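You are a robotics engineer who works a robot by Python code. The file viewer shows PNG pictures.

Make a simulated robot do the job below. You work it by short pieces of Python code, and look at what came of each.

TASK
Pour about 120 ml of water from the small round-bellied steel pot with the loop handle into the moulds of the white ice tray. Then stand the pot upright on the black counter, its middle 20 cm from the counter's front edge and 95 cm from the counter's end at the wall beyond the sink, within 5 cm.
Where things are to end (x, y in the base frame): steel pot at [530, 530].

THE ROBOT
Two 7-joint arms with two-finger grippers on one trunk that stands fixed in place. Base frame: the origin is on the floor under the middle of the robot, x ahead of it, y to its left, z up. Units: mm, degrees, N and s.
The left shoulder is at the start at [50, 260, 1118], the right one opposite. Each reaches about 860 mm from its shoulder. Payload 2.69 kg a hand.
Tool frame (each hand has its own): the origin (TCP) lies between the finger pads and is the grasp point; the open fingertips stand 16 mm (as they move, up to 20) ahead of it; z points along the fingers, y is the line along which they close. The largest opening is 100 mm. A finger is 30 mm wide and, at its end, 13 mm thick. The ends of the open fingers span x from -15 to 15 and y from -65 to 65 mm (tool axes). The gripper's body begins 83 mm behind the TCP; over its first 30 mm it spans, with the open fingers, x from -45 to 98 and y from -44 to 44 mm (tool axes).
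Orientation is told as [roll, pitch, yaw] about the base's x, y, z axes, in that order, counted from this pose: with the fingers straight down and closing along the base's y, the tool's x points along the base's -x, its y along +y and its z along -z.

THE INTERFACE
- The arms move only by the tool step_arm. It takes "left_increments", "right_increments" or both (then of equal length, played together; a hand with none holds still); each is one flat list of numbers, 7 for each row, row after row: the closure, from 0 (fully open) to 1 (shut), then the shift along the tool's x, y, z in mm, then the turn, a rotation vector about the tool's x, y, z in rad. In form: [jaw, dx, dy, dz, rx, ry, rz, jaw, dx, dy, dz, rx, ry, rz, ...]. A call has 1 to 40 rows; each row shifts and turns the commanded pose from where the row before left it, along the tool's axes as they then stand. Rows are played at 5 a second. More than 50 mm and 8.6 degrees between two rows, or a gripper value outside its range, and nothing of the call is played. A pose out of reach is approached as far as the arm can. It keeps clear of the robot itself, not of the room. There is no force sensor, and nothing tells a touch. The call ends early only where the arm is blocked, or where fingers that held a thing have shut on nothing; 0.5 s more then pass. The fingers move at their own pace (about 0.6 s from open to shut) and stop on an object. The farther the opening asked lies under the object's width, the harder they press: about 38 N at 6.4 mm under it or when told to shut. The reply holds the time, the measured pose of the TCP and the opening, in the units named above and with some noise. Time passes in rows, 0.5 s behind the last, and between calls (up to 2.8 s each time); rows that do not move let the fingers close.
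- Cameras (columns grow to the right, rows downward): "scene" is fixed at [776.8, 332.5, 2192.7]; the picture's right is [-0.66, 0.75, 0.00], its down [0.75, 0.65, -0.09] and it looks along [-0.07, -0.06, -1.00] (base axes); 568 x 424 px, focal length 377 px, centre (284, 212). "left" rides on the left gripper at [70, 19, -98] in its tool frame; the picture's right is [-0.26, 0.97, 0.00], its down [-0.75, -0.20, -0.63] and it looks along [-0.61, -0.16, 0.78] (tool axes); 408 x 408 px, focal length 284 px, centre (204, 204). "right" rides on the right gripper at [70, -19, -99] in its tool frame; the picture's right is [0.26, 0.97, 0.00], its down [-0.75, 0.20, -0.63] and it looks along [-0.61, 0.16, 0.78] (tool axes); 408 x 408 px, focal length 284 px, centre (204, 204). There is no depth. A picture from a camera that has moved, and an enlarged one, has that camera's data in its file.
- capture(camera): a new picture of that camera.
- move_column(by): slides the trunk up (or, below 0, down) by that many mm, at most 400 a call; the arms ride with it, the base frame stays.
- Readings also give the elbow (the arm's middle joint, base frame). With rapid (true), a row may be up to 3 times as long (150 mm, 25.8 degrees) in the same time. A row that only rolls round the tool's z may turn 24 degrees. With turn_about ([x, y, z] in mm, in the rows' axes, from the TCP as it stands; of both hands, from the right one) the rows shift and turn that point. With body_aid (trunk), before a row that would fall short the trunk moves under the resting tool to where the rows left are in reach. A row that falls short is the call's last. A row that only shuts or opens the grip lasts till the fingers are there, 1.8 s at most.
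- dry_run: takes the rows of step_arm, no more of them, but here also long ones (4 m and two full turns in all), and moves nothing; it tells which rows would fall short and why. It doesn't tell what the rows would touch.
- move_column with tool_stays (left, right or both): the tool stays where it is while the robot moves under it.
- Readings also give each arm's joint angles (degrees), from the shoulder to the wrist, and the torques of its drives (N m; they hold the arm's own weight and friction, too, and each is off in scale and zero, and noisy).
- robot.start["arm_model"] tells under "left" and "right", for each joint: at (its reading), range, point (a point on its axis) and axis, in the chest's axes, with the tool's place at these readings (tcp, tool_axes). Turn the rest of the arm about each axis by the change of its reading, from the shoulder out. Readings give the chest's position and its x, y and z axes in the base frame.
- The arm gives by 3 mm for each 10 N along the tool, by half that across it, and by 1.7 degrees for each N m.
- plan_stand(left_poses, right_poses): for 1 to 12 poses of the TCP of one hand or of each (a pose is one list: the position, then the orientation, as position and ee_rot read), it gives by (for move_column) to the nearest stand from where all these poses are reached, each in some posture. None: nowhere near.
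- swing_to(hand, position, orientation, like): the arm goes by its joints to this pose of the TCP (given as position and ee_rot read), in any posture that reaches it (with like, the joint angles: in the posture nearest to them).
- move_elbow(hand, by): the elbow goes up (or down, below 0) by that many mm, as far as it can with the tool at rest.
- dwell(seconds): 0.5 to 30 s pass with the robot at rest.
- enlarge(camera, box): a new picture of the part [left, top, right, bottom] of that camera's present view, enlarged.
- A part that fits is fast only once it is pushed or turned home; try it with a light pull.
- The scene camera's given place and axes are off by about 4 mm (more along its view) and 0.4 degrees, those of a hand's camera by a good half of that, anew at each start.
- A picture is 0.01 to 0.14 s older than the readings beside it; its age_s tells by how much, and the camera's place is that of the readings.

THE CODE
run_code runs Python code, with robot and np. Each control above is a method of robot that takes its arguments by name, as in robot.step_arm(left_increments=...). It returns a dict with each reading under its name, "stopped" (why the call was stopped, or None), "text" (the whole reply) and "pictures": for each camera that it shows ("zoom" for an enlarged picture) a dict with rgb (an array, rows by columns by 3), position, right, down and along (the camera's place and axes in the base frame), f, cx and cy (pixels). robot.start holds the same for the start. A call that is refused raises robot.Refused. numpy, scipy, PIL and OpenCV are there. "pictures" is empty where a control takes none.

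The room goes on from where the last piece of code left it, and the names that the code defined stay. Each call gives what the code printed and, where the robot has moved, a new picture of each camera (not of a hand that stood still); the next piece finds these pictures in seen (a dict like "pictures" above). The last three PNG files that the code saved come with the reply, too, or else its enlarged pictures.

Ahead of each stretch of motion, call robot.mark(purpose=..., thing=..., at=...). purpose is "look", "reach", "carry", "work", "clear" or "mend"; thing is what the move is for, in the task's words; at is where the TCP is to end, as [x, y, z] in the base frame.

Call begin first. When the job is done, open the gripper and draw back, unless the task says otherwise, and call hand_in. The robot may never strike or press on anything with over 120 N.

Request:
begin()

```text
The code runs in /workdir/runs/start0.
clock: 0.0
left_position: [380.8, 473.3, 1103.6]
left_ee_rot: [-0.1, 0.1, 0.2]
left_gripper_width: 99.9
left_joint angles: [-1.5, 116.1, 14.6, 102.8, 118.4, -95.7, 18.1]
left_joint torques: [7.4, 9.77, 5.44, -2.99, -0.17, -0.03, 0.04]
left_elbow: [73.1, 555.5, 1266.3]
right_position: [442.0, 44.4, 1077.7]
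right_ee_rot: [0.2, 0.0, 0.0]
right_gripper_width: 100.1
right_joint angles: [109.5, 3.8, -85.9, 80.2, -71.5, 98.2, -101.5]
right_joint torques: [23.54, 1.85, 9.29, -2.75, 0.05, -0.07, 0.01]
right_elbow: [360.5, -262.5, 1229.9]
trunk travel left (down, up): [-176.0, 146.0]
chest position: [0.2, 0.6, 1119.2]
chest axes: [[1.0, 0.0004, 0.0], [-0.0004, 1.0, 0.0], [0.0, 0.0, 1.0]]
at 0 s; pictures: scene, right, left
```

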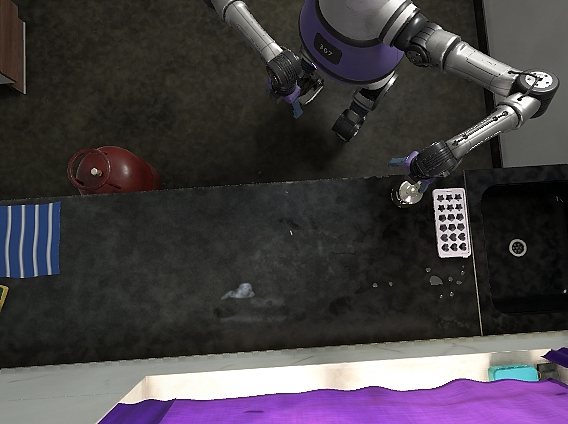

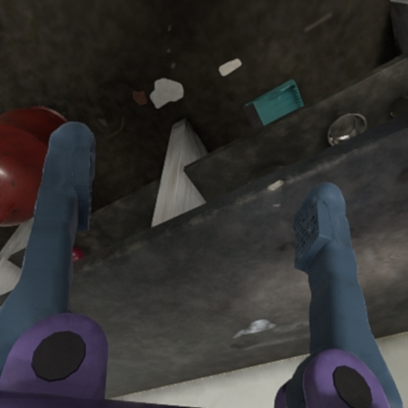

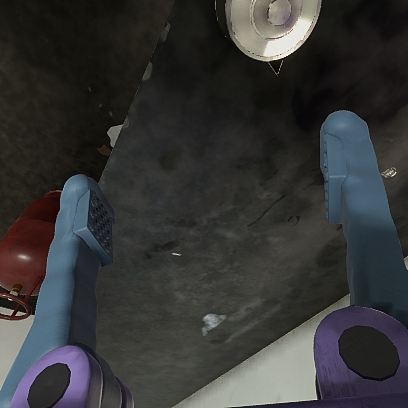

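```python
from PIL import Image
import json
print(robot.start.keys())
for k,v in robot.start.items():
    if k not in('pictures','text'): print(k,v)
for c,p in robot.start['pictures'].items():
    print(c,{k:v for k,v in p.items() if k!='rgb'})
z1=robot.enlarge(camera='scene',box=[380,160,490,270])['pictures']['zoom']
z2=robot.enlarge(camera='scene',box=[380,165,440,225])['pictures']['zoom']
z3=robot.enlarge(camera='left',box=[200,0,340,110])['pictures']['zoom']
for i,z in enumerate([z1,z2,z3]):
    print({k:v for k,v in z.items() if k!='rgb'},z['rgb'].shape)
```

```text
dict_keys(['stopped', 'text', 'clock', 'left_position', 'left_ee_rot', 'left_gripper_width', 'left_joint angles', 'left_joint torques', 'left_elbow', 'right_position', 'right_ee_rot', 'right_gripper_width', 'right_joint angles', 'right_joint torques', 'right_elbow', 'trunk travel left (down, up)', 'chest position', 'chest axes', 'pictures', 'arm_model'])
stopped None
clock 0.0
left_position [380.8, 473.3, 1103.6]
left_ee_rot [-0.1, 0.1, 0.2]
left_gripper_width 99.9
left_joint angles [-1.5, 116.1, 14.6, 102.8, 118.4, -95.7, 18.1]
left_joint torques [7.4, 9.77, 5.44, -2.99, -0.17, -0.03, 0.04]
left_elbow [73.1, 555.5, 1266.3]
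right_position [442.0, 44.4, 1077.7]
right_ee_rot [0.2, 0.0, 0.0]
right_gripper_width 100.1
right_joint angles [109.5, 3.8, -85.9, 80.2, -71.5, 98.2, -101.5]
right_joint torques [23.54, 1.85, 9.29, -2.75, 0.05, -0.07, 0.01]
right_elbow [360.5, -262.5, 1229.9]
trunk travel left (down, up) [-176.0, 146.0]
chest position [0.2, 0.6, 1119.2]
chest axes [[1.0, 0.0004, 0.0], [-0.0004, 1.0, 0.0], [0.0, 0.0, 1.0]]
arm_model {'left': {'at': [-1.49, 116.08, 14.64, 102.83, 118.4, -95.67, 18.09], 'range': [[-66.0, 170.0], [-23.0, 147.0], [-147.0, 147.0], [2.0, 144.0], [-164.0, 164.0], [-115.0, 115.0], [-172.0, 172.0]], 'point': [[50.0, 191.4, 0.0], [50.0, 260.0, 0.0], [51.1, 348.9, 43.5], [73.2, 554.2, 149.0], [174.7, 539.7, 168.7], [380.6, 472.7, 190.2], [380.6, 472.7, 135.2]], 'axis': [[0.0, -1.0, 0.0], [0.9997, 0.0, -0.026], [-0.0114, -0.8982, -0.4394], [0.2301, 0.4253, -0.8753], [-0.9463, 0.3077, -0.0992], [-0.3092, -0.951, 0.0001], [-0.0003, 0.0002, 1.0]], 'slides': [False, False, False, False, False, False, False], 'tcp': [380.7, 472.7, -14.8], 'tool_axes': [[-1.0, -0.0013, -0.0003], [-0.0013, 1.0, -0.0002], [0.0003, -0.0002, -1.0]]}, 'right': {'at': [109.53, 3.76, -85.94, 80.21, -71.54, 98.2, -101.47], 'range': [[-66.0, 170.0], [-23.0, 147.0], [-147.0, 147.0], [2.0, 144.0], [-164.0, 164.0], [-115.0, 115.0], [-172.0, 172.0]], 'point': [[50.0, -191.4, 0.0], [50.0, -260.0, 0.0], [143.1, -266.5, 33.0], [361.1, -261.8, 111.8], [399.7, -167.1, 132.8], [442.7, 43.9, 164.2], [442.7, 43.9, 109.2]], 'axis': [[0.0, -1.0, 0.0], [0.3342, 0.0, -0.9425], [0.9405, -0.0656, 0.3335], [-0.3378, -0.0706, 0.9386], [0.1974, 0.9697, 0.144], [-0.9799, 0.1995, -0.0003], [0.0006, 0.0013, -1.0]], 'slides': [False, False, False, False, False, False, False], 'tcp': [442.8, 44.1, -40.8], 'tool_axes': [[-1.0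, 0.0007, -0.0006], [0.0007, 1.0, 0.0013], [0.0006, 0.0013, -1.0]]}}
scene {'position': array([ 776.8,  332.5, 2192.7]), 'right': array([-0.6575,  0.7535,  0.    ]), 'down': array([ 0.7503,  0.6547, -0.0921]), 'along': array([-0.0694, -0.0606, -0.9957]), 'f': 377.1, 'cx': 284.0, 'cy': 212.0, 'age_s': 0.04}
right {'position': array([ 371.3,   25.5, 1175.9]), 'right': array([-0.2587,  0.966 ,  0.0015]), 'down': array([0.7493, 0.1997, 0.6315]), 'along': array([ 0.6097,  0.1645, -0.7754]), 'f': 283.7, 'cx': 204.0, 'cy': 204.0, 'age_s': 0.026}
left {'position': array([ 311.1,  491.8, 1202.3]), 'right': array([0.2568, 0.9665, 0.001 ]), 'down': array([ 0.7503, -0.2   ,  0.6302]), 'along': array([ 0.6092, -0.161 , -0.7765]), 'f': 283.7, 'cx': 204.0, 'cy': 204.0, 'age_s': 0.032}
{'position': array([ 776.8,  332.5, 2192.7]), 'right': array([-0.6575,  0.7535,  0.    ]), 'down': array([ 0.7503,  0.6547, -0.0921]), 'along': array([-0.0694, -0.0606, -0.9957]), 'f': 1453.4, 'cx': -298.0, 'cy': 200.4, 'age_s': 0.04} (424, 568, 3)
{'position': array([ 776.8,  332.5, 2192.7]), 'right': array([-0.6575,  0.7535,  0.    ]), 'down': array([ 0.7503,  0.6547, -0.0921]), 'along': array([-0.0694, -0.0606, -0.9957]), 'f': 2664.5, 'cx': -606.4, 'cy': 332.1, 'age_s': 0.04} (424, 568, 3)
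{'position': array([ 311.1,  491.8, 1202.3]), 'right': array([0.2568, 0.9665, 0.001 ]), 'down': array([ 0.7503, -0.2   ,  0.6302]), 'along': array([ 0.6092, -0.161 , -0.7765]), 'f': 826.7, 'cx': 11.7, 'cy': 594.5, 'age_s': 0.032} (408, 408, 3)
at 0 s; pictures: 002_zoom.png, 003_zoom.png, 004_zoom.png
```

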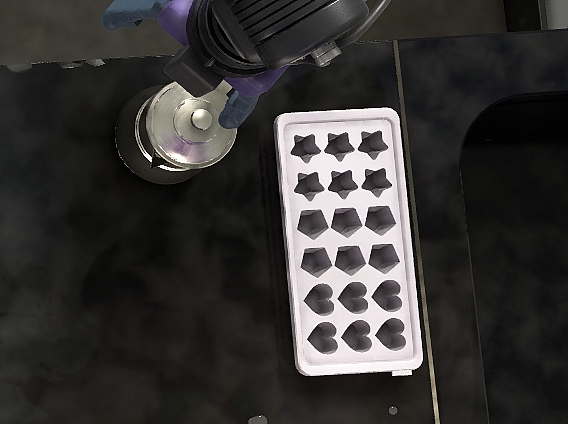

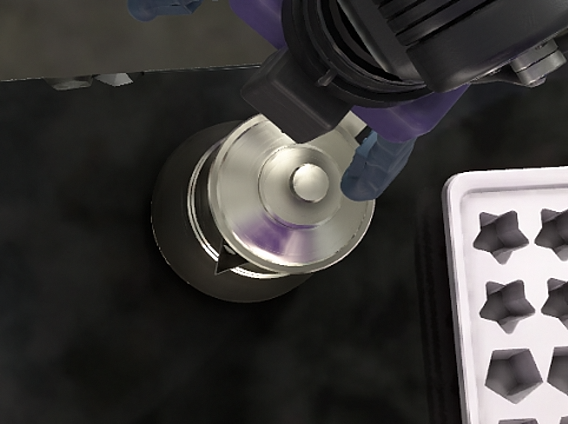

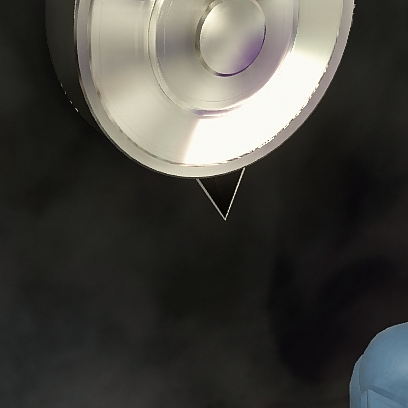

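```python
from scipy.spatial.transform import Rotation as Rot
def ray(p,u,v):
    d=np.array(p['along'])+np.array(p['right'])*(u-p['cx'])/p['f']+np.array(p['down'])*(v-p['cy'])/p['f']
    return np.array(p['position'],float),d/np.linalg.norm(d)
def tri(*obs):
    A=np.zeros((3,3));b=np.zeros(3);rs=[]
    for p,u,v in obs:
        o,d=ray(p,u,v);M=np.eye(3)-np.outer(d,d);A+=M;b+=M@o;rs.append((o,M))
    X=np.linalg.solve(A,b)
    return X.round(1),[round(float(np.linalg.norm(M@(X-o))),1) for o,M in rs]
def onz(p,u,v,z):
    o,d=ray(p,u,v);return (o+d*(z-o[2])/d[2]).round(1)
def proj(p,X):
    d=np.array(X,float)-np.array(p['position']);w=d@np.array(p['along'])
    return np.stack([p['cx']+p['f']*(d@np.array(p['right']))/w,p['cy']+p['f']*(d@np.array(p['down']))/w],-1)
print('knob',tri((z2,310,183),(z3,232,37)))
print('spout',tri((z2,216,272),(z3,225,218)))
S=robot.start['pictures']
print('spot',tri((S['scene'],243,290),(S['left'],213,322),(S['right'],260,326)))
print('spot2',tri((S['scene'],291,232),(S['left'],177,254),(S['right'],277,205)))
a=robot.enlarge(camera='scene',box=[200,170,320,310])['pictures']['zoom']
b=robot.enlarge(camera='left',box=[130,200,310,350])['pictures']['zoom']
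c=robot.enlarge(camera='right',box=[200,170,380,350])['pictures']['zoom']
```

```text
knob (array([349. , 540.2, 938. ]), [2.5, 2.5])
spout (array([403. , 538.4, 909.3]), [2.8, 2.8])
spot (array([988.4, 330.7, 825.4]), [7.8, 5.5, 3.6])
spot2 (array([724.8, 299.4, 749.9]), [18.0, 51.5, 52.4])
at 0 s; pictures: 005_zoom.png, 006_zoom.png, 007_zoom.png
```

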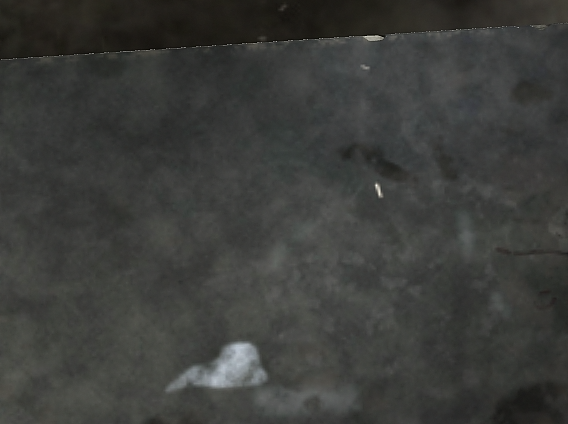

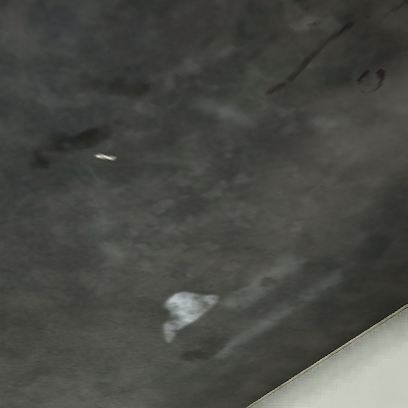

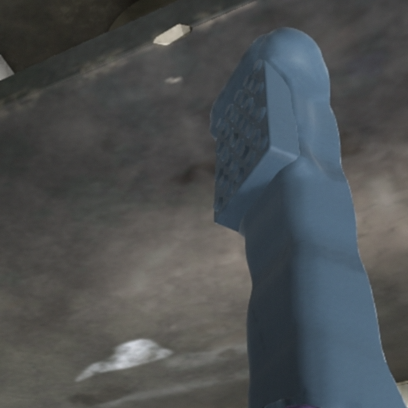

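```python
print('sliver',tri((a,378,190),(b,105,157)))
print('tail',tri((a,167,390),(b,169,342),(c,76,380)))
print('edge chip',tri((a,374,38),(c,172,35)))
print('chip2',tri((a,365,67),(c,174,80)))
print('crack',tri((a,498,250),(b,267,93)))
sc=S['scene']
for zc in (810,820,830):
    print(zc,'edge',onz(sc,160,191,zc),onz(z1,0,66,zc),onz(z1,396,40,zc),onz(z1,568,29,zc))
    print(' tray',[onz(z1,u,v,zc+25) for u,v in [(277,111),(397,107),(424,372),(298,377)]])
    print(' potbase',onz(z2,246,208,zc+20))
print(proj(sc,[530,530,820]))
full=robot.enlarge(camera='scene',box=[330,20,568,340])['pictures']['zoom']
t1=robot.enlarge(camera='scene',box=[415,183,490,263])['pictures']['zoom']
```

```text
sliver (array([722.6, 321.3, 819.6]), [3.5, 3.5])
tail (array([1063.7,  290. ,  822.4]), [4.8, 3.8, 1.1])
edge chip (array([585. , 194.8, 824.9]), [1.4, 1.4])
chip2 (array([619. , 210.4, 827.6]), [1.8, 1.8])
crack (array([681.5, 475.3, 820.7]), [2.2, 2.2])
810 edge [ 923.4 -148.8  810. ] [393.6 379.2 810. ] [122.8 650.9 810. ] [  5.1 769.4 810. ]
 tray [array([261.6, 603. , 835. ]), array([184.2, 685.9, 835. ]), array([362.1, 859.9, 835. ]), array([442.6, 774.7, 835. ])]
 potbase [344.3 538.6 830. ]
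820 edge [ 922.3 -145.4  820. ] [396.4 378.9 820. ] [127.5 648.6 820. ] [ 10.7 766.2 820. ]
 tray [array([265.4, 601. , 845. ]), array([188.5, 683.3, 845. ]), array([365.2, 856. , 845. ]), array([445.1, 771.4, 845. ])]
 potbase [347.4 537.1 840. ]
830 edge [ 921.3 -141.9  830. ] [399.1 378.5 830. ] [132.2 646.3 830. ] [ 16.3 763.  830. ]
 tray [array([269.2, 599. , 855. ]), array([192.9, 680.7, 855. ]), array([368.2, 852.1, 855. ]), array([447.5, 768.2, 855. ])]
 potbase [350.6 535.6 850. ]
[369.50633746 231.39291751]
at 0 s; pictures: 008_zoom.png, 009_zoom.png
```

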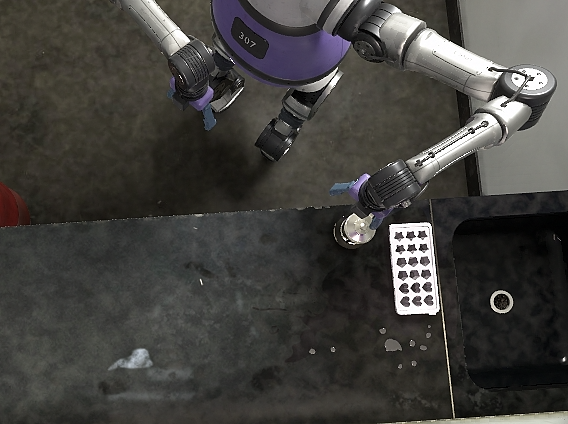

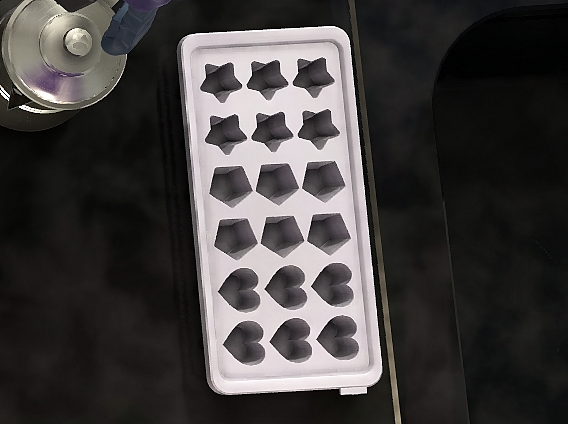

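```python
from scipy.optimize import least_squares
AM=robot.start['arm_model']
R0=np.diag([-1.,1,-1])
def rpy2R(r): return Rot.from_euler('xyz',r,degrees=True).as_matrix()@R0
def R2rpy(R): return Rot.from_matrix(R@R0.T).as_euler('xyz',degrees=True)
def fk(q,hand='left',chest=(0.2,0.6,1119.2),allp=False):
    m=AM[hand];R=np.eye(3);t=np.zeros(3);pts=[]
    for i in range(7):
        p=np.array(m['point'][i]);ax=np.array(m['axis'][i]);ax=ax/np.linalg.norm(ax)
        pts.append((R@p+t+chest,R@ax))
        Ri=Rot.from_rotvec(ax*np.radians(q[i]-m['at'][i])).as_matrix()
        t=t+R@(p-Ri@p);R=R@Ri
    P=R@np.array(m['tcp'])+t+chest;Rt=R@np.array(m['tool_axes']).T
    return (P,Rt,pts) if allp else (P,Rt)
def ik(P,R,q0,hand='left',chest=(0.2,0.6,1119.2),w=0.02):
    rg=np.array(AM[hand]['range']);q0=np.clip(q0,rg[:,0]+1,rg[:,1]-1)
    def f(q):
        p,r=fk(q,hand,chest)
        return np.r_[p-P,300*Rot.from_matrix(r@R.T).as_rotvec(),w*(q-q0)]
    s=least_squares(f,q0,bounds=(rg[:,0],rg[:,1]))
    return s.x,np.linalg.norm(s.fun[:6])
def toolR(yaw,down,camtop=True):
    # fingers point along heading yaw, 'down' degrees below horizontal
    y,d=np.radians(yaw),np.radians(down)
    z=np.array([np.cos(y)*np.cos(d),np.sin(y)*np.cos(d),-np.sin(d)])
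    x=np.array([np.cos(y)*np.sin(d),np.sin(y)*np.sin(d),np.cos(d)])*(1 if camtop else -1)
    return np.c_[x,np.cross(z,x),z]
q0=np.array(robot.start['left_joint angles'])
for top in (False,True):
  for dn in (20,35,50,65):
    q=q0.copy()
    if top:q[6]=-160
    print('top',top,'down',dn)
    for name,P,yaw,d in [('pre',[210,540,960],0,dn),('grasp',[275,540,880],0,dn),('over',[230,640,930],44,dn),('pour',[260,670,1000],44,dn+65),('place',[460,510,880],15,dn)]:
        q,e=ik(np.array(P),toolR(yaw,d,top),q)
        print('  ',name,q.round(0),round(e,1),fk(q,allp=True)[2][3][0].round(0))
```

```text
top False down 20
   pre [-27.   7.  88. 133.  93. -83. -41.] 0.0 [-95. 318. 828.]
   grasp [-20.   2.  72. 127.  79. -76. -51.] 0.0 [-57. 289. 808.]
   over [ -2.  -2.  80. 137.  36. -72. -24.] 0.0 [ 40. 270. 789.]
   pour [ -49.   69.   79.   99.   77. -115.   30.] 0.0 [ -22.  576. 1051.]
   place [-19.  29.  26. 123.  21. -43.  15.] 0.0 [-28. 429. 846.]
top False down 35
   pre [ 62. 147. -98. 133. 164. -15. -81.] 28.0 [-187.  457. 1240.]
   grasp [  70.  133. -110.  130.  160.   -1.  -84.] 0.0 [-152.  514. 1184.]
   over [ 30. 137. -87. 136. 164.  36. -38.] 0.0 [ -64.  500. 1316.]
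   pour [-12. 142. -51.  87. 164. -66.  -7.] 0.0 [ 116.  475. 1362.]
   place [-31. 130. -23. 123. 163.  41. -26.] 0.0 [ 173.  517. 1289.]
top False down 50
   pre [ 91. 147. -90. 135. 100. -53. -16.] 13.5 [-216.  457. 1117.]
   grasp [  95.  136. -109.  131.   80.  -41.   -4.] 0.0 [-171.  505. 1093.]
   over [ 103.  139. -101.  132.   56.  -64.   42.] 0.0 [-179.  492. 1063.]
   pour [  32.  101.  -34.   73.  109. -115.   23.] 0.1 [  36.  587. 1173.]
   place [ 31.  96. -49. 119.  49. -45.  61.] 0.0 [  52.  590. 1141.]
top False down 65
   pre [ 53. 146. -76. 134. 115. -40. -17.] 0.0 [-156.  461. 1282.]
   grasp [ 47. 126. -79. 129.  91. -31.   6.] 0.0 [ -78.  538. 1245.]
   over [ 45. 135. -74. 124.  85. -39.  47.] 0.0 [-101.  509. 1277.]
   pour [ -21.  114.  -15.   58.  135. -114.    8.] 0.0 [ 113.  564. 1233.]
   place [-20.  98.   5. 111.  73. -54.  46.] 0.0 [  86.  587. 1158.]
top True down 20
   pre [ -66.   24.   66.  144.   59.  -32. -172.] 101.0 [-214.  413.  992.]
   grasp [ -66.   32.   46.  132.   45.  -12. -172.] 56.4 [-194.  446.  995.]
   over [ -50.   16.   62.  137.   25.  -43. -152.] 0.0 [-182.  366.  909.]
   pour [ -49.   69.   79.   99.   77. -115. -150.] 0.0 [ -22.  576. 1051.]
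   place [ -19.   29.   26.  123.   21.  -43. -165.] 0.0 [-28. 429. 846.]
top True down 35
   pre [  -8.  147.  -91.  136.   84.   64. -167.] 1.4 [  85.  457. 1383.]
   grasp [ -47.  142.  -63.  130.  110.   81. -172.] 0.0 [ 237.  478. 1284.]
   over [ -27.  147.  -71.  136.  142.   60. -162.] 0.0 [ 177.  456. 1354.]
   pour [   3.  132.  -45.   87.  143.  -73. -172.] 0.0 [  54.  515. 1331.]
   place [ -42.  147.  -30.  121.  145.   48. -172.] 20.8 [ 244.  449. 1310.]
top True down 50
   pre [ 89. 147. -90. 135. -79.  52. -16.] 13.5 [-216.  457. 1122.]
   grasp [  94.  135. -109.  131. -100.   40.   -4.] 0.0 [-170.  506. 1097.]
   over [ 102.  139. -100.  132. -124.   63.   43.] 0.0 [-180.  492. 1067.]
   pour [ 33. 101. -34.  73. -71. 115.  23.] 0.1 [  36.  587. 1172.]
   place [  31.   96.  -50.  119. -131.   45.   61.] 0.0 [  52.  590. 1141.]
top True down 65
   pre [  89.  136.  -83.  139.   90.  -71. -172.] 38.3 [-173.  504. 1125.]
   grasp [  48.  126.  -79.  129.   90.  -31. -172.] 2.3 [ -79.  539. 1242.]
   over [  46.  134.  -75.  124.   85.  -40. -133.] 0.0 [-103.  510. 1273.]
   pour [ -20.  114.  -15.   58.  135. -114. -172.] 0.0 [ 113.  565. 1233.]
   place [ -20.   98.    5.  111.   73.  -54. -134.] 0.0 [  86.  587. 1158.]
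at 0 s; pictures: none, as the robot has not moved
```

```python
from scipy.spatial.transform import Slerp
cmd={'left':(np.array([380.8,473.3,1104.0]),rpy2R([0,0,0.1])),'right':(np.array([442.5,44.6,1078.]),rpy2R([0.1,0,0]))}
def rows_from(poses,hand='left',start=None):
    P,R=start or cmd[hand];out=[]
    for P2,R2,j in poses:
        out+= [float(j)]+list(map(float,R.T@(P2-P)))+list(map(float,Rot.from_matrix(R.T@R2).as_rotvec()))
        P,R=P2,R2
    return out
def seg(A,B,j,n=None,v=30,w=5,ease=True):
    (P,R),(P2,R2)=A,B;P2=np.array(P2,float)
    rv=Rot.from_matrix(R.T@R2).as_rotvec()
    if n is None:n=int(np.ceil(max(np.linalg.norm(P2-P)/v,np.degrees(np.linalg.norm(rv))/w,1)*(1.5 if ease else 1)))
    out=[]
    for i in range(1,n+1):
        s=i/n
        if ease:s=s*s*(3-2*s)
        out.append((P+(P2-P)*s,R@Rot.from_rotvec(rv*s).as_matrix(),j))
    return out
def show(r,hand='left'):
    print('t',r['clock'],'stopped',r['stopped'])
    for k in ('position','ee_rot','gripper_width','joint angles','joint torques','elbow'):print(' ',k,r[hand+'_'+k])
    print('  chest',r['chest position'])
def play(poses,hand='left',quiet=False,**kw):
    global last
    r=robot.step_arm(**{hand+'_increments':rows_from(poses,hand)},**kw)
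    cmd[hand]=(poses[-1][0],poses[-1][1]);last=r
    if not quiet or r['stopped']:
        show(r,hand);print('  cmd',cmd[hand][0].round(1),R2rpy(cmd[hand][1]).round(1))
    return r
A=(np.array([245,510,1010.]),toolR(0,70,False))
B=(np.array([275,540,885.]),toolR(0,55,False))
C=(np.array([240,640,950.]),toolR(44,55,False))
D=(np.array([250,660,1010.]),toolR(44,115,False))
print(robot.dry_run(left_increments=rows_from([(*A,0),(*B,0),(*C,0),(*D,0)]))['text'])
C=(np.array([190,700,950.]),toolR(10,55,False))
D=(np.array([220,720,1010.]),toolR(10,125,False))
print(robot.dry_run(left_increments=rows_from([(*A,0),(*B,0),(*C,0),(*D,0)]))['text'])
```

```text
every row is in reach
every row is in reach
at 0 s; pictures: scene
```

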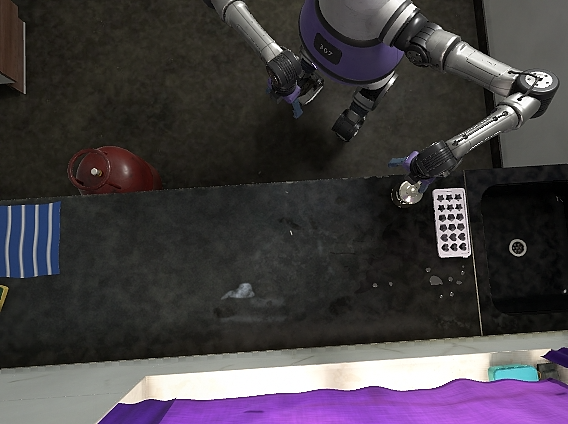

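```python
A=(np.array([240,520,1005.]),toolR(0,70,False))
robot.mark(purpose='reach',thing='steel pot (loop handle)',at=[240,520,1005])
r=play(seg(cmd['left'],A,0.0))
s2=robot.enlarge(camera='scene',box=[375,158,445,228])['pictures']['zoom']
L2=robot.capture(camera='left')['pictures']['left']
print(proj(L2,[[349,540,938],[275,540,880],[349,540,822]]))
```

```text
t 2.3 stopped None
  position [239.9, 520.0, 1005.0]
  ee_rot [0.1, -20.2, -0.1]
  gripper_width 99.9
  joint angles [64.9, 136.2, -62.8, 132.9, 109.2, -64.3, 0.0]
  joint torques [-3.92, 3.98, 4.99, -2.68, -0.23, 0.34, 0.08]
  elbow [-154.5, 500.8, 1221.3]
  chest [0.2, 0.5, 1118.8]
  cmd [ 240.  520. 1005.] [  0. -20.   0.]
[[248.53308673 189.15145897]
 [224.10142219  73.54634403]
 [229.84654931 100.55413345]]
at 2 s; pictures: scene, left, 014_zoom.png
```

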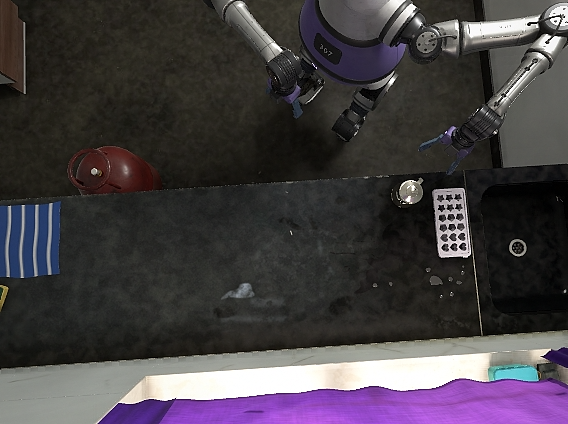

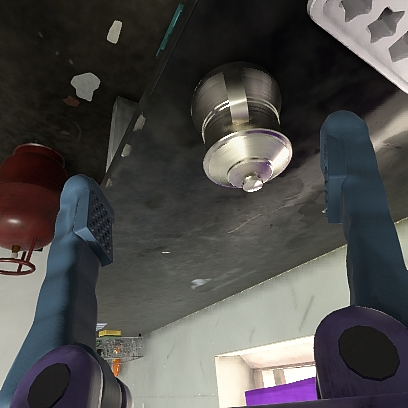

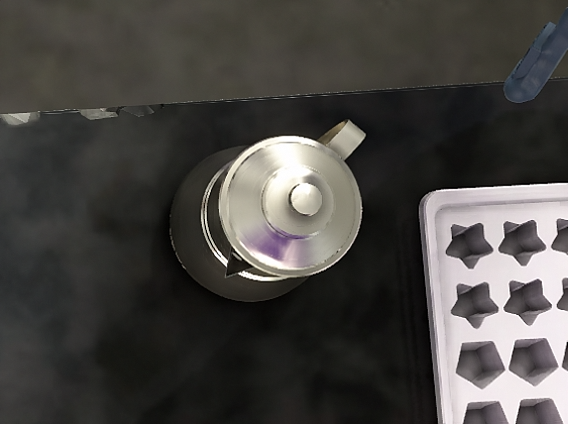

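```python
import cv2
def save(p,name,scale=2,gamma=1.0,crop=None):
    im=p['rgb'].astype(np.float32)/255
    im=(im**gamma*255).astype(np.uint8)
    if crop: im=im[crop[1]:crop[3],crop[0]:crop[2]]
    im=cv2.resize(im,None,fx=scale,fy=scale,interpolation=cv2.INTER_CUBIC)
    Image.fromarray(im).save(name)
l2=robot.enlarge(camera='left',box=[170,55,310,195])['pictures']['zoom']
l2b=robot.enlarge(camera='left',box=[195,58,275,138])['pictures']['zoom']
s2b=robot.enlarge(camera='scene',box=[388,172,428,212])['pictures']['zoom']
save(l2,'a.png',2,0.6);save(l2b,'b.png',2,0.6);save(s2b,'c.png',2,0.6)
```

```text
at 2 s; pictures: a.png, b.png, c.png
```

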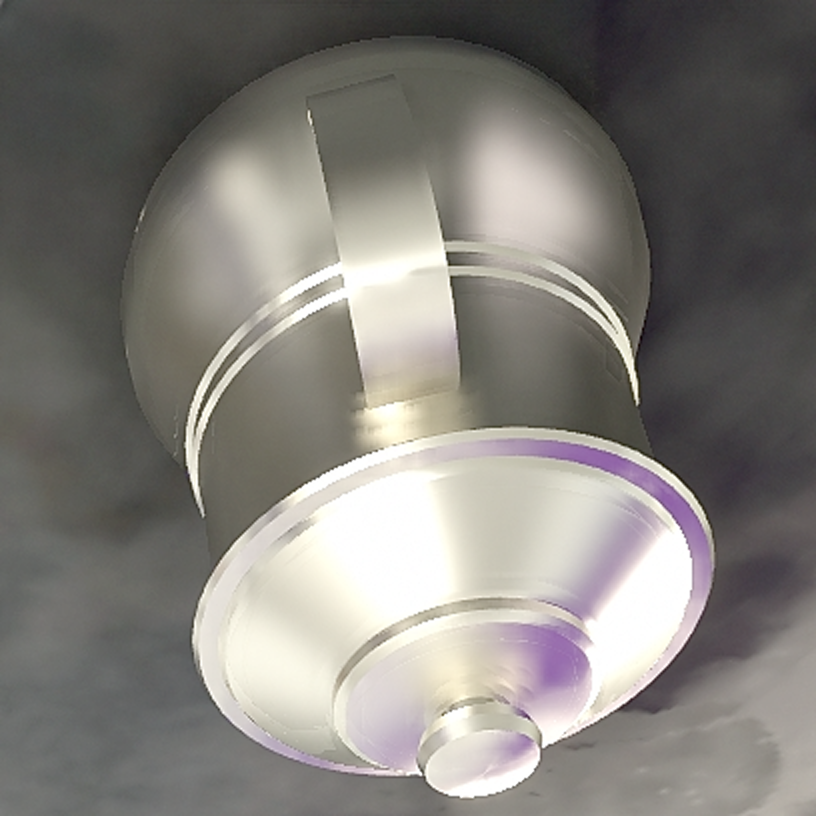

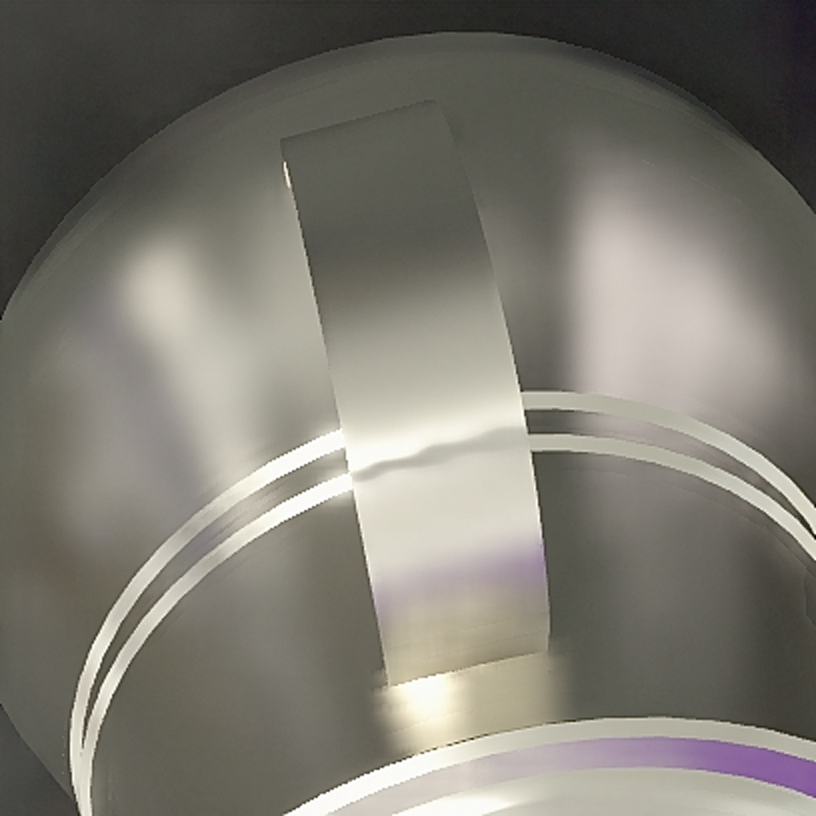

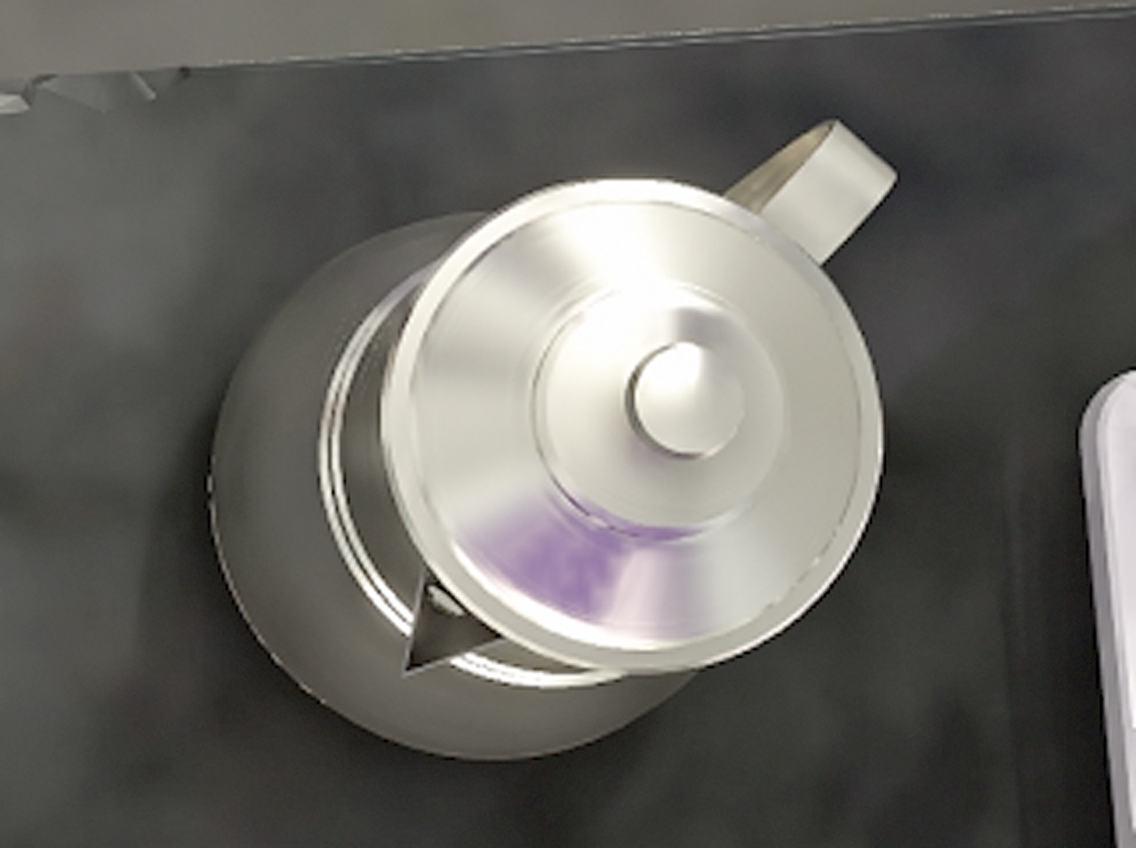

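```python
print('knob LL',tri((l2,241.5,381.5),(z3,232,36)))
print('knob LS',tri((l2,241.5,381.5),(s2b,345,199)))
print('knob all',tri((l2,241.5,381.5),(z3,232,36),(s2b,345,199)))
def fitcircle(obs,x0,fix=None):
    def f(x):
        c=x[:2] if fix is None else fix
        res=[]
        for p,pts in obs:
            for u,v in pts:
                o,d=ray(p,u,v);X=o+d*(x[2]-o[2])/d[2]
                res.append(np.linalg.norm(X[:2]-c)-x[3])
        return res
    s=least_squares(f,x0);return s.x.round(1),np.round(s.fun,1)
rimL=np.array([(193,640),(207,585),(265,514),(350,462),(440,434),(520,426),(600,436),(665,467),(705,515),(715,565),(690,640),(620,710),(350,772),(270,752),(215,704)])/2
rimZ=[(76,0),(77,50),(92,108),(130,155),(200,178),(260,160),(310,112),(343,52),(355,0)]
rimS=np.array([(382,420),(400,335),(450,255),(530,198),(630,178),(720,195),(822,266),(872,350),(884,430),(860,535),(790,622),(700,665),(620,673),(500,632),(425,560)])/2
print('rim LL',fitcircle([(l2,rimL),(z3,rimZ)],[349,540,915,40]))
print('rim LS',fitcircle([(l2,rimL),(s2b,rimS)],[349,540,915,40]))
print('rim all',fitcircle([(l2,rimL),(z3,rimZ),(s2b,rimS)],[349,540,915,40]))
```

```text
knob LL (array([349.1, 543.7, 935.5]), [0.5, 0.5])
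knob LS (array([348.1, 541.1, 935.7]), [3.2, 3.2])
knob all (array([348.4, 541.7, 935.9]), [2.5, 1.5, 3.9])
rim LL (array([348.2, 543.8, 909.6,  40.9]), array([-0.5, -0.4, -0.1,  0.1,  0.2,  0.4,  0.5,  0.3,  0. , -0. ,  0.4,
        1.2, -0.1,  0.2, -0.7,  0.5, -0.2,  0.1,  0.2,  0.6,  0.5, -0.9,
       -1.1, -1.1]))
rim LS (array([348.5, 541.3, 909. ,  40.9]), array([-2.9, -2.6, -1.7, -0.7,  0.3,  1.1,  1.9,  2.3,  2.5,  2.7,  3.1,
        3.3, -0.9, -1.4, -3. ,  2.3,  2.3,  2.5,  2.5,  1.9,  1.1, -0.3,
       -1.3, -2.6, -3.5, -3.7, -3.2, -2.1, -0.6,  0.9]))
rim all (array([348.5, 541.8, 909.1,  40.8]), array([-2.3, -2. , -1.3, -0.4,  0.4,  1.1,  1.7,  2. ,  2.1,  2.2,  2.6,
        2.9, -0.6, -1. , -2.4, -1.2, -2.1, -1.8, -1.3,  0.1,  0.9,  0.5,
        0.9,  1.1,  2.8,  2.9,  3.1,  3. ,  2.4,  1.4, -0.2, -1.5, -2.8,
       -3.9, -4.1, -3.5, -2.4, -0.6,  1.2]))
at 2 s; pictures: none, as the robot has not moved
```

```python
K=np.array([348.8,543.7,935.5])
d0=K-onz(s2b,345,199,935.5);print(d0)
def sfix(p):
    q=dict(p);q['position']=np.array(p['position'])+d0;return q
s2c=sfix(s2b)
print('rim',fitcircle([(l2,rimL),(z3,rimZ),(s2c,rimS)],[349,540,915,40]))
print('spout',tri((s2c,404/2,675/2),(z3,225,219)))
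ringL=np.array([(186,450),(200,385),(260,312),(340,262),(450,240),(530,252),(600,300),(632,355)])/2
ringS=np.array([(318,460),(335,370),(380,300),(340,565),(405,635),(470,672),(550,688),(610,682)])/2
print('ring',fitcircle([(l2,ringL),(s2c,ringS)],[349,540,870,40]))
belS=np.array([(209,490),(235,370),(320,268),(400,228),(470,212),(235,610),(310,695),(400,745),(490,761),(600,738),(690,677)])/2
for z in (830,835,840,845,850):
    P=np.array([onz(s2c,u,v,z)[:2] for u,v in belS])
    s=least_squares(lambda x:np.linalg.norm(P-x[:2],axis=1)-x[2],[349,543,45]);print(z,s.x.round(1),np.round(s.fun,1))
# silhouette rays of left cam: visual hull r(z)
silL=np.array([(410,36),(330,46),(250,82),(180,148),(135,230),(121,310),(135,390),(180,460),(205,520),(212,565),(490,45),(560,80),(620,155),(648,235),(650,290),(638,350),(640,410),(650,450)])/2
ax=np.array([348.5,543.7])
for z in range(818,912,4):
    rl=min(np.linalg.norm(onz(l2,u,v,z)[:2]-ax) for u,v in silL)
    rs=min(np.linalg.norm(onz(s2c,u,v,z)[:2]-ax) for u,v in belS)
    print(z,round(rl,1),round(rs,1))
def ony(p,u,v,y):
    o,d=ray(p,u,v);return (o+d*(y-o[1])/d[1]).round(1)
def onx(p,u,v,x):
    o,d=ray(p,u,v);return (o+d*(x-o[0])/d[0]).round(1)
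print(l2b['position'])
for nm,(u1,v1),(u2,v2) in [('low',(281,140),(436,99)),('mid',(350,475),(526,432)),('mid2',(375,598),(543,548)),('top',(388,686),(549,648))]:
    for x in (280,290,300,310):
        print(nm,onx(l2b,u1/2,v1/2,x),onx(l2b,u2/2,v2/2,x))
for z in (870,880,890,900):
    print([onz(s2c,u/2,v/2,z) for u,v in [(835,120),(898,175),(760,212),(822,266),(725,195)]])
```

```text
[0.9 5.8 0. ]
rim (array([348.9, 543.9, 908.9,  40.8]), array([-0.2, -0.1,  0.1,  0.3,  0.4,  0.6,  0.6,  0.4,  0.2,  0.2,  0.7,
        1.5,  0.3,  0.6, -0.4,  0.9,  0. ,  0. , -0.1,  0.2,  0. , -1.2,
       -1.1, -0.9,  0.1, -0.5, -0.7, -0.5, -0.4, -0.3, -0.2,  0. , -0.3,
       -0.4, -0.3, -0.3,  0.1,  0.2,  0.3]))
spout (array([404.4, 542. , 906.2]), [0.3, 0.3])
ring (array([349.4, 543.8, 865.8,  38.2]), array([-0.2, -0.3, -0.5,  0.1,  0.3,  0.3, -0.3,  0.3, -0.1,  0.1,  0.4,
        0.8, -0.3, -0.4, -0.2, -0. ]))
830 [348.2 544.1  47.3] [-0.1 -0.3 -0.5 -0.3  0.7  0.9 -0.  -0.2 -0.1 -0.3  0.2]
835 [349.8 543.4  47.1] [-0.  -0.4 -0.5 -0.2  0.7  0.9 -0.  -0.2 -0.1 -0.2  0.1]
840 [351.4 542.6  47. ] [-0.  -0.4 -0.5 -0.2  0.7  0.9 -0.  -0.2 -0.1 -0.2  0.1]
845 [352.9 541.9  46.8] [-0.  -0.4 -0.4 -0.3  0.7  0.9 -0.1 -0.2 -0.2 -0.2  0.2]
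850 [354.5 541.1  46.6] [-0.1 -0.4 -0.4 -0.3  0.7  0.9 -0.1 -0.2 -0.2 -0.3  0.2]
818 40.4 43.3
822 42.6 44.4
826 44.5 45.6
830 45.7 46.5
834 46.4 46.6
838 46.5 46.3
842 45.8 45.9
846 44.1 45.4
850 42.3 44.9
854 40.9 44.4
858 39.8 44.0
862 39.1 43.5
866 38.8 43.2
870 37.6 42.9
874 36.5 42.7
878 36.0 42.4
882 35.9 42.3
886 36.0 42.2
890 35.6 42.1
894 35.8 42.1
898 36.6 42.1
902 37.9 42.2
906 39.7 42.3
910 41.9 42.5
[ 140.   540.1 1072.7]
low [280.  539.1 870.1] [280.  551.2 870.5]
low [290.  539.1 855.6] [290.  552.  856.1]
low [300.  539.  841.2] [300.  552.8 841.6]
low [310.  538.9 826.7] [310.  553.6 827.2]
mid [280.  539.1 908.7] [280.  551.5 909.1]
mid [290. 539. 897.] [290.  552.3 897.4]
mid [300.  538.9 885.3] [300.  553.1 885.7]
mid [310.  538.9 873.6] [310.  553.9 874. ]
mid2 [280.  539.1 921.2] [280.  550.7 920.6]
mid2 [290.  539.  910.4] [290.  551.4 909.7]
mid2 [300.  538.9 899.6] [300.  552.2 898.9]
mid2 [310.  538.8 888.7] [310.  552.9 888. ]
top [280.  538.7 929.5] [280.  549.5 929.8]
top [290.  538.6 919.3] [290.  550.1 919.6]
top [300.  538.5 909.1] [300.  550.8 909.4]
top [310.  538.4 898.9] [310.  551.5 899.2]
[array([274.1, 542.9, 870. ]), array([274.4, 556.8, 870. ]), array([294.4, 543.3, 870. ]), array([294.7, 556.9, 870. ]), array([296.1, 537.1, 870. ])]
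[array([277.9, 541.4, 880. ]), array([278.2, 555.1, 880. ]), array([298.1, 541.8, 880. ]), array([298.3, 555.3, 880. ]), array([299.7, 535.6, 880. ])]
[array([281.7, 539.8, 890. ]), array([282. , 553.5, 890. ]), array([301.7, 540.2, 890. ]), array([302. , 553.6, 890. ]), array([303.3, 534.1, 890. ])]
[array([285.5, 538.3, 900. ]), array([285.8, 551.8, 900. ]), array([305.4, 538.7, 900. ]), array([305.6, 552. , 900. ]), array([307. , 532.6, 900. ])]
at 2 s; pictures: none, as the robot has not moved
```

```python
lt=robot.enlarge(camera='left',box=[303,0,408,105])['pictures']['zoom']
st=robot.enlarge(camera='scene',box=[425,184,475,222])['pictures']['zoom']
st2=robot.enlarge(camera='scene',box=[428,222,478,260])['pictures']['zoom']
save(lt,'a.png',2,1.0);save(st,'b.png',2,0.8);save(st2,'c.png',2,0.8)
```

```text
at 2 s; pictures: a.png, b.png, c.png
```

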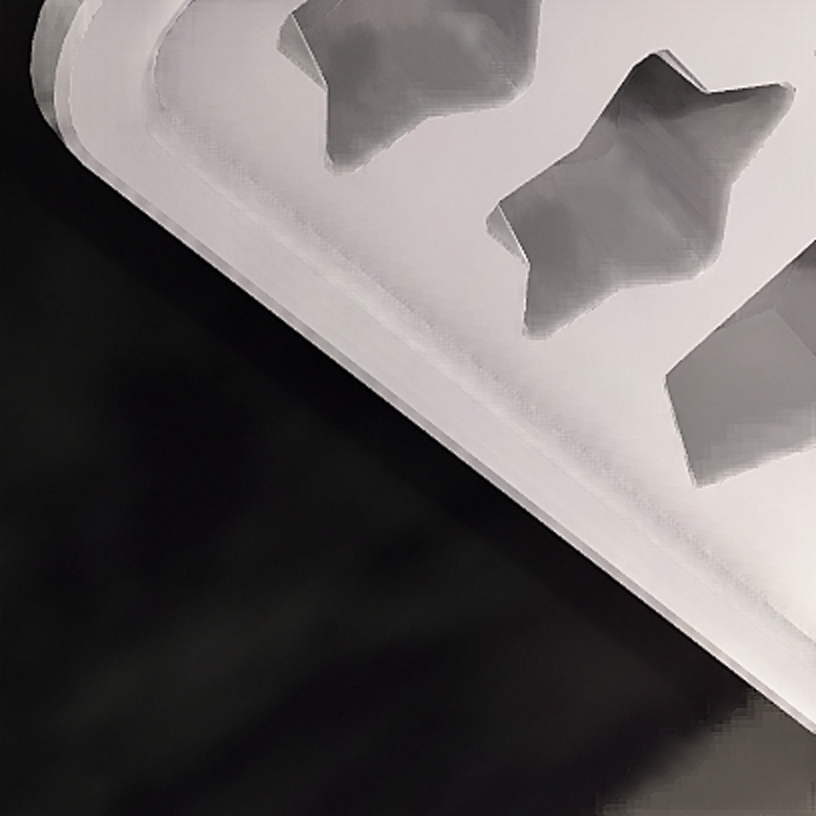

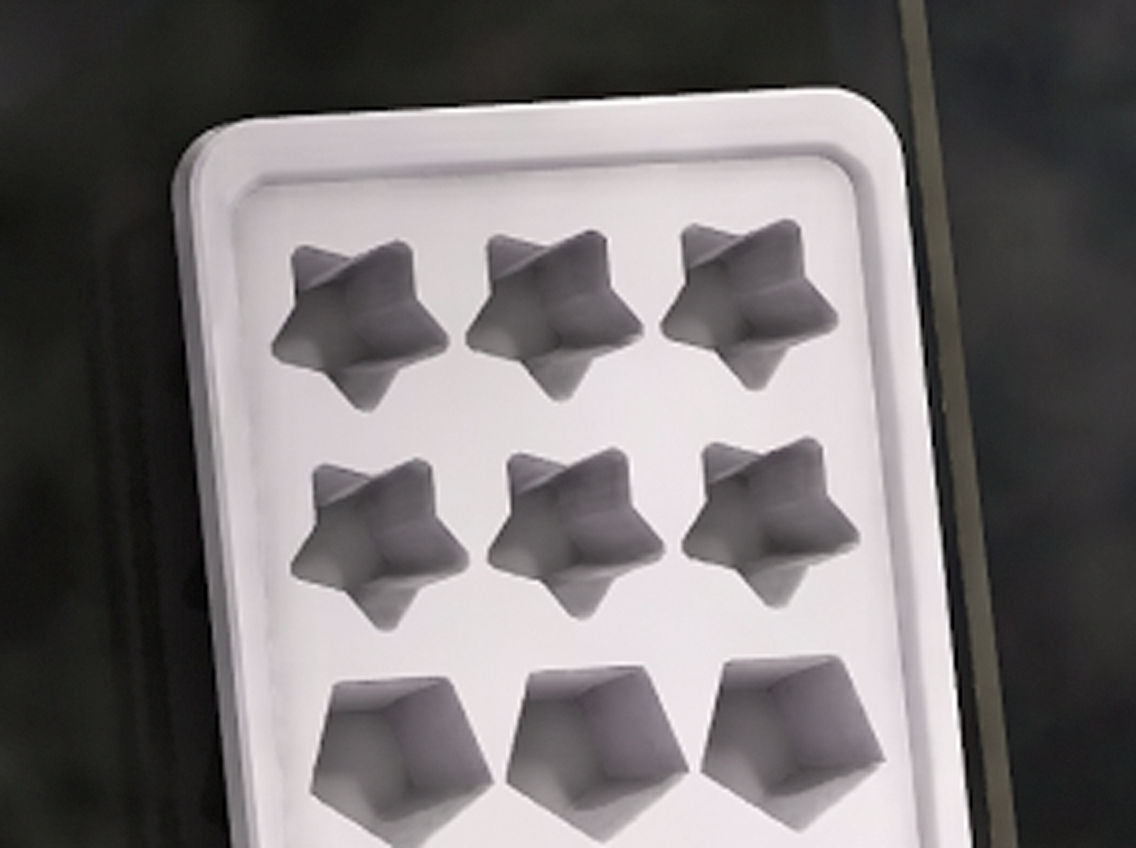

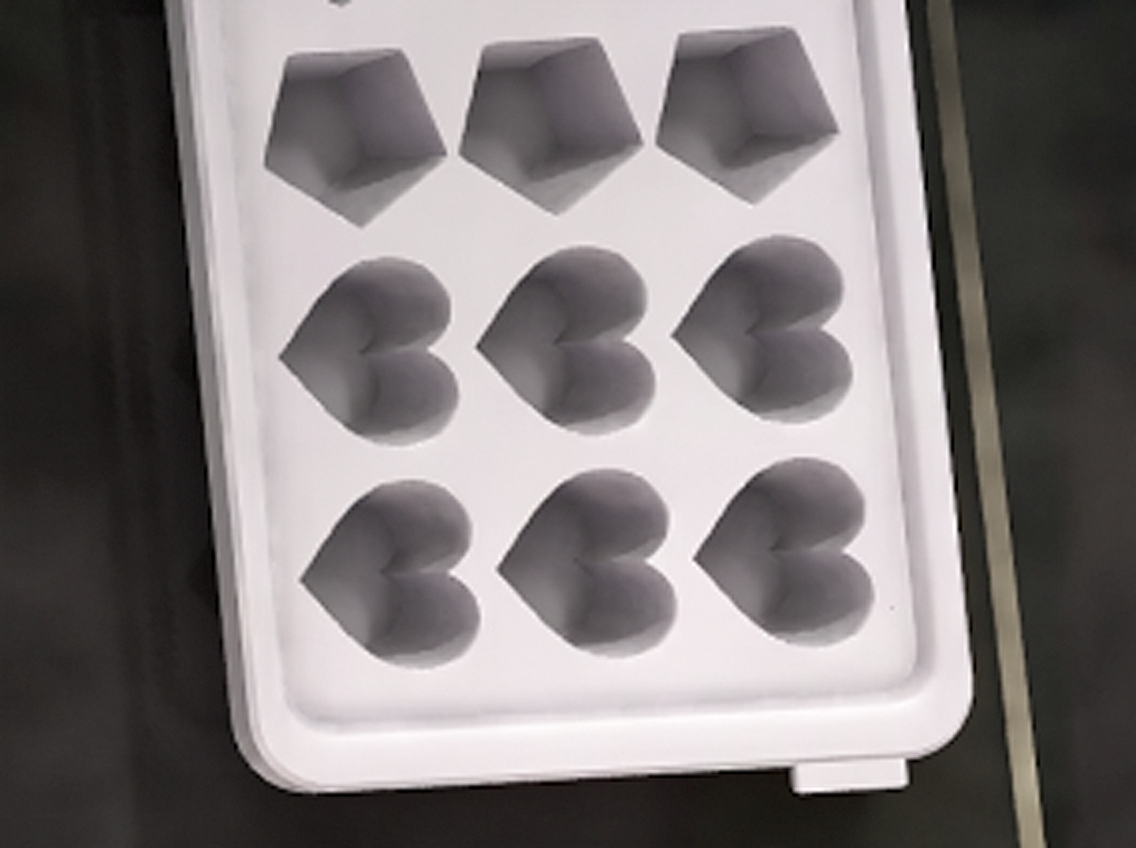

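```python
stc,st2c=sfix(st),sfix(st2)
for (u,v),(u2,v2) in [((291,570),(532,338)),((272,350),(338,172)),((333,682),(665,380)),((311,793),(697,487)),((470,560),(795,88)),((425,460),(660,50)),((318,466),(487,222))]:
    print(tri((stc,u/2,v/2),(lt,u2/2,v2/2)))
zt=843
print('sliver LL',tri((b,105,157),(L2,166,252)))
for p,pts in [(stc,[(360,320),(555,310),(750,298),(380,540),(576,530),(772,518),(402,755),(597,745),(793,735)]),(st2c,[(355,130),(552,118),(747,108),(375,352),(572,342),(768,330),(397,574),(594,564),(790,552)])]:
    print([onz(p,u/2,v/2,zt)[:2].tolist() for u,v in pts])
print('inner',[onz(p,u/2,v/2,zt)[:2].tolist() for p,u,v in [(stc,228,187),(stc,852,152),(st2c,918,688),(st2c,290,722)]])
print('outer',[onz(p,u/2,v/2,zt+4)[:2].tolist() for p,u,v in [(stc,187,120),(stc,897,83),(st2c,978,752),(st2c,255,792)]])
```

```text
(array([313. , 667.4, 841.6]), [0.4, 0.4])
(array([287.4, 642.4, 841.9]), [0.4, 0.4])
(array([322.8, 683.8, 842. ]), [0.4, 0.4])
(array([339.1, 692.3, 841.6]), [0.2, 0.2])
(array([292.9, 687.9, 841.7]), [0.3, 0.3])
(array([284.8, 672.6, 841.6]), [0.6, 0.6])
(array([297.4, 659.5, 842.2]), [0.0, 0.0])
sliver LL (array([727.3, 323.7, 816.5]), [0.6, 0.6])
[[274.7, 649.5], [252.8, 672.2], [230.5, 694.7], [300.5, 674.4], [278.4, 697.2], [256.1, 719.8], [325.2, 698.9], [303.3, 721.5], [281.3, 744.3]]
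[[351.1, 723.9], [328.8, 746.5], [306.9, 769.1], [376.7, 748.6], [354.7, 771.4], [332.5, 793.8], [401.9, 773.5], [380.0, 796.2], [357.9, 818.6]]
inner [[271.9, 619.7], [201.0, 692.3], [361.4, 847.5], [431.4, 775.4]]
outer [[269.3, 607.0], [189.1, 689.7], [364.3, 859.4], [444.7, 776.8]]
at 2 s; pictures: none, as the robot has not moved
```

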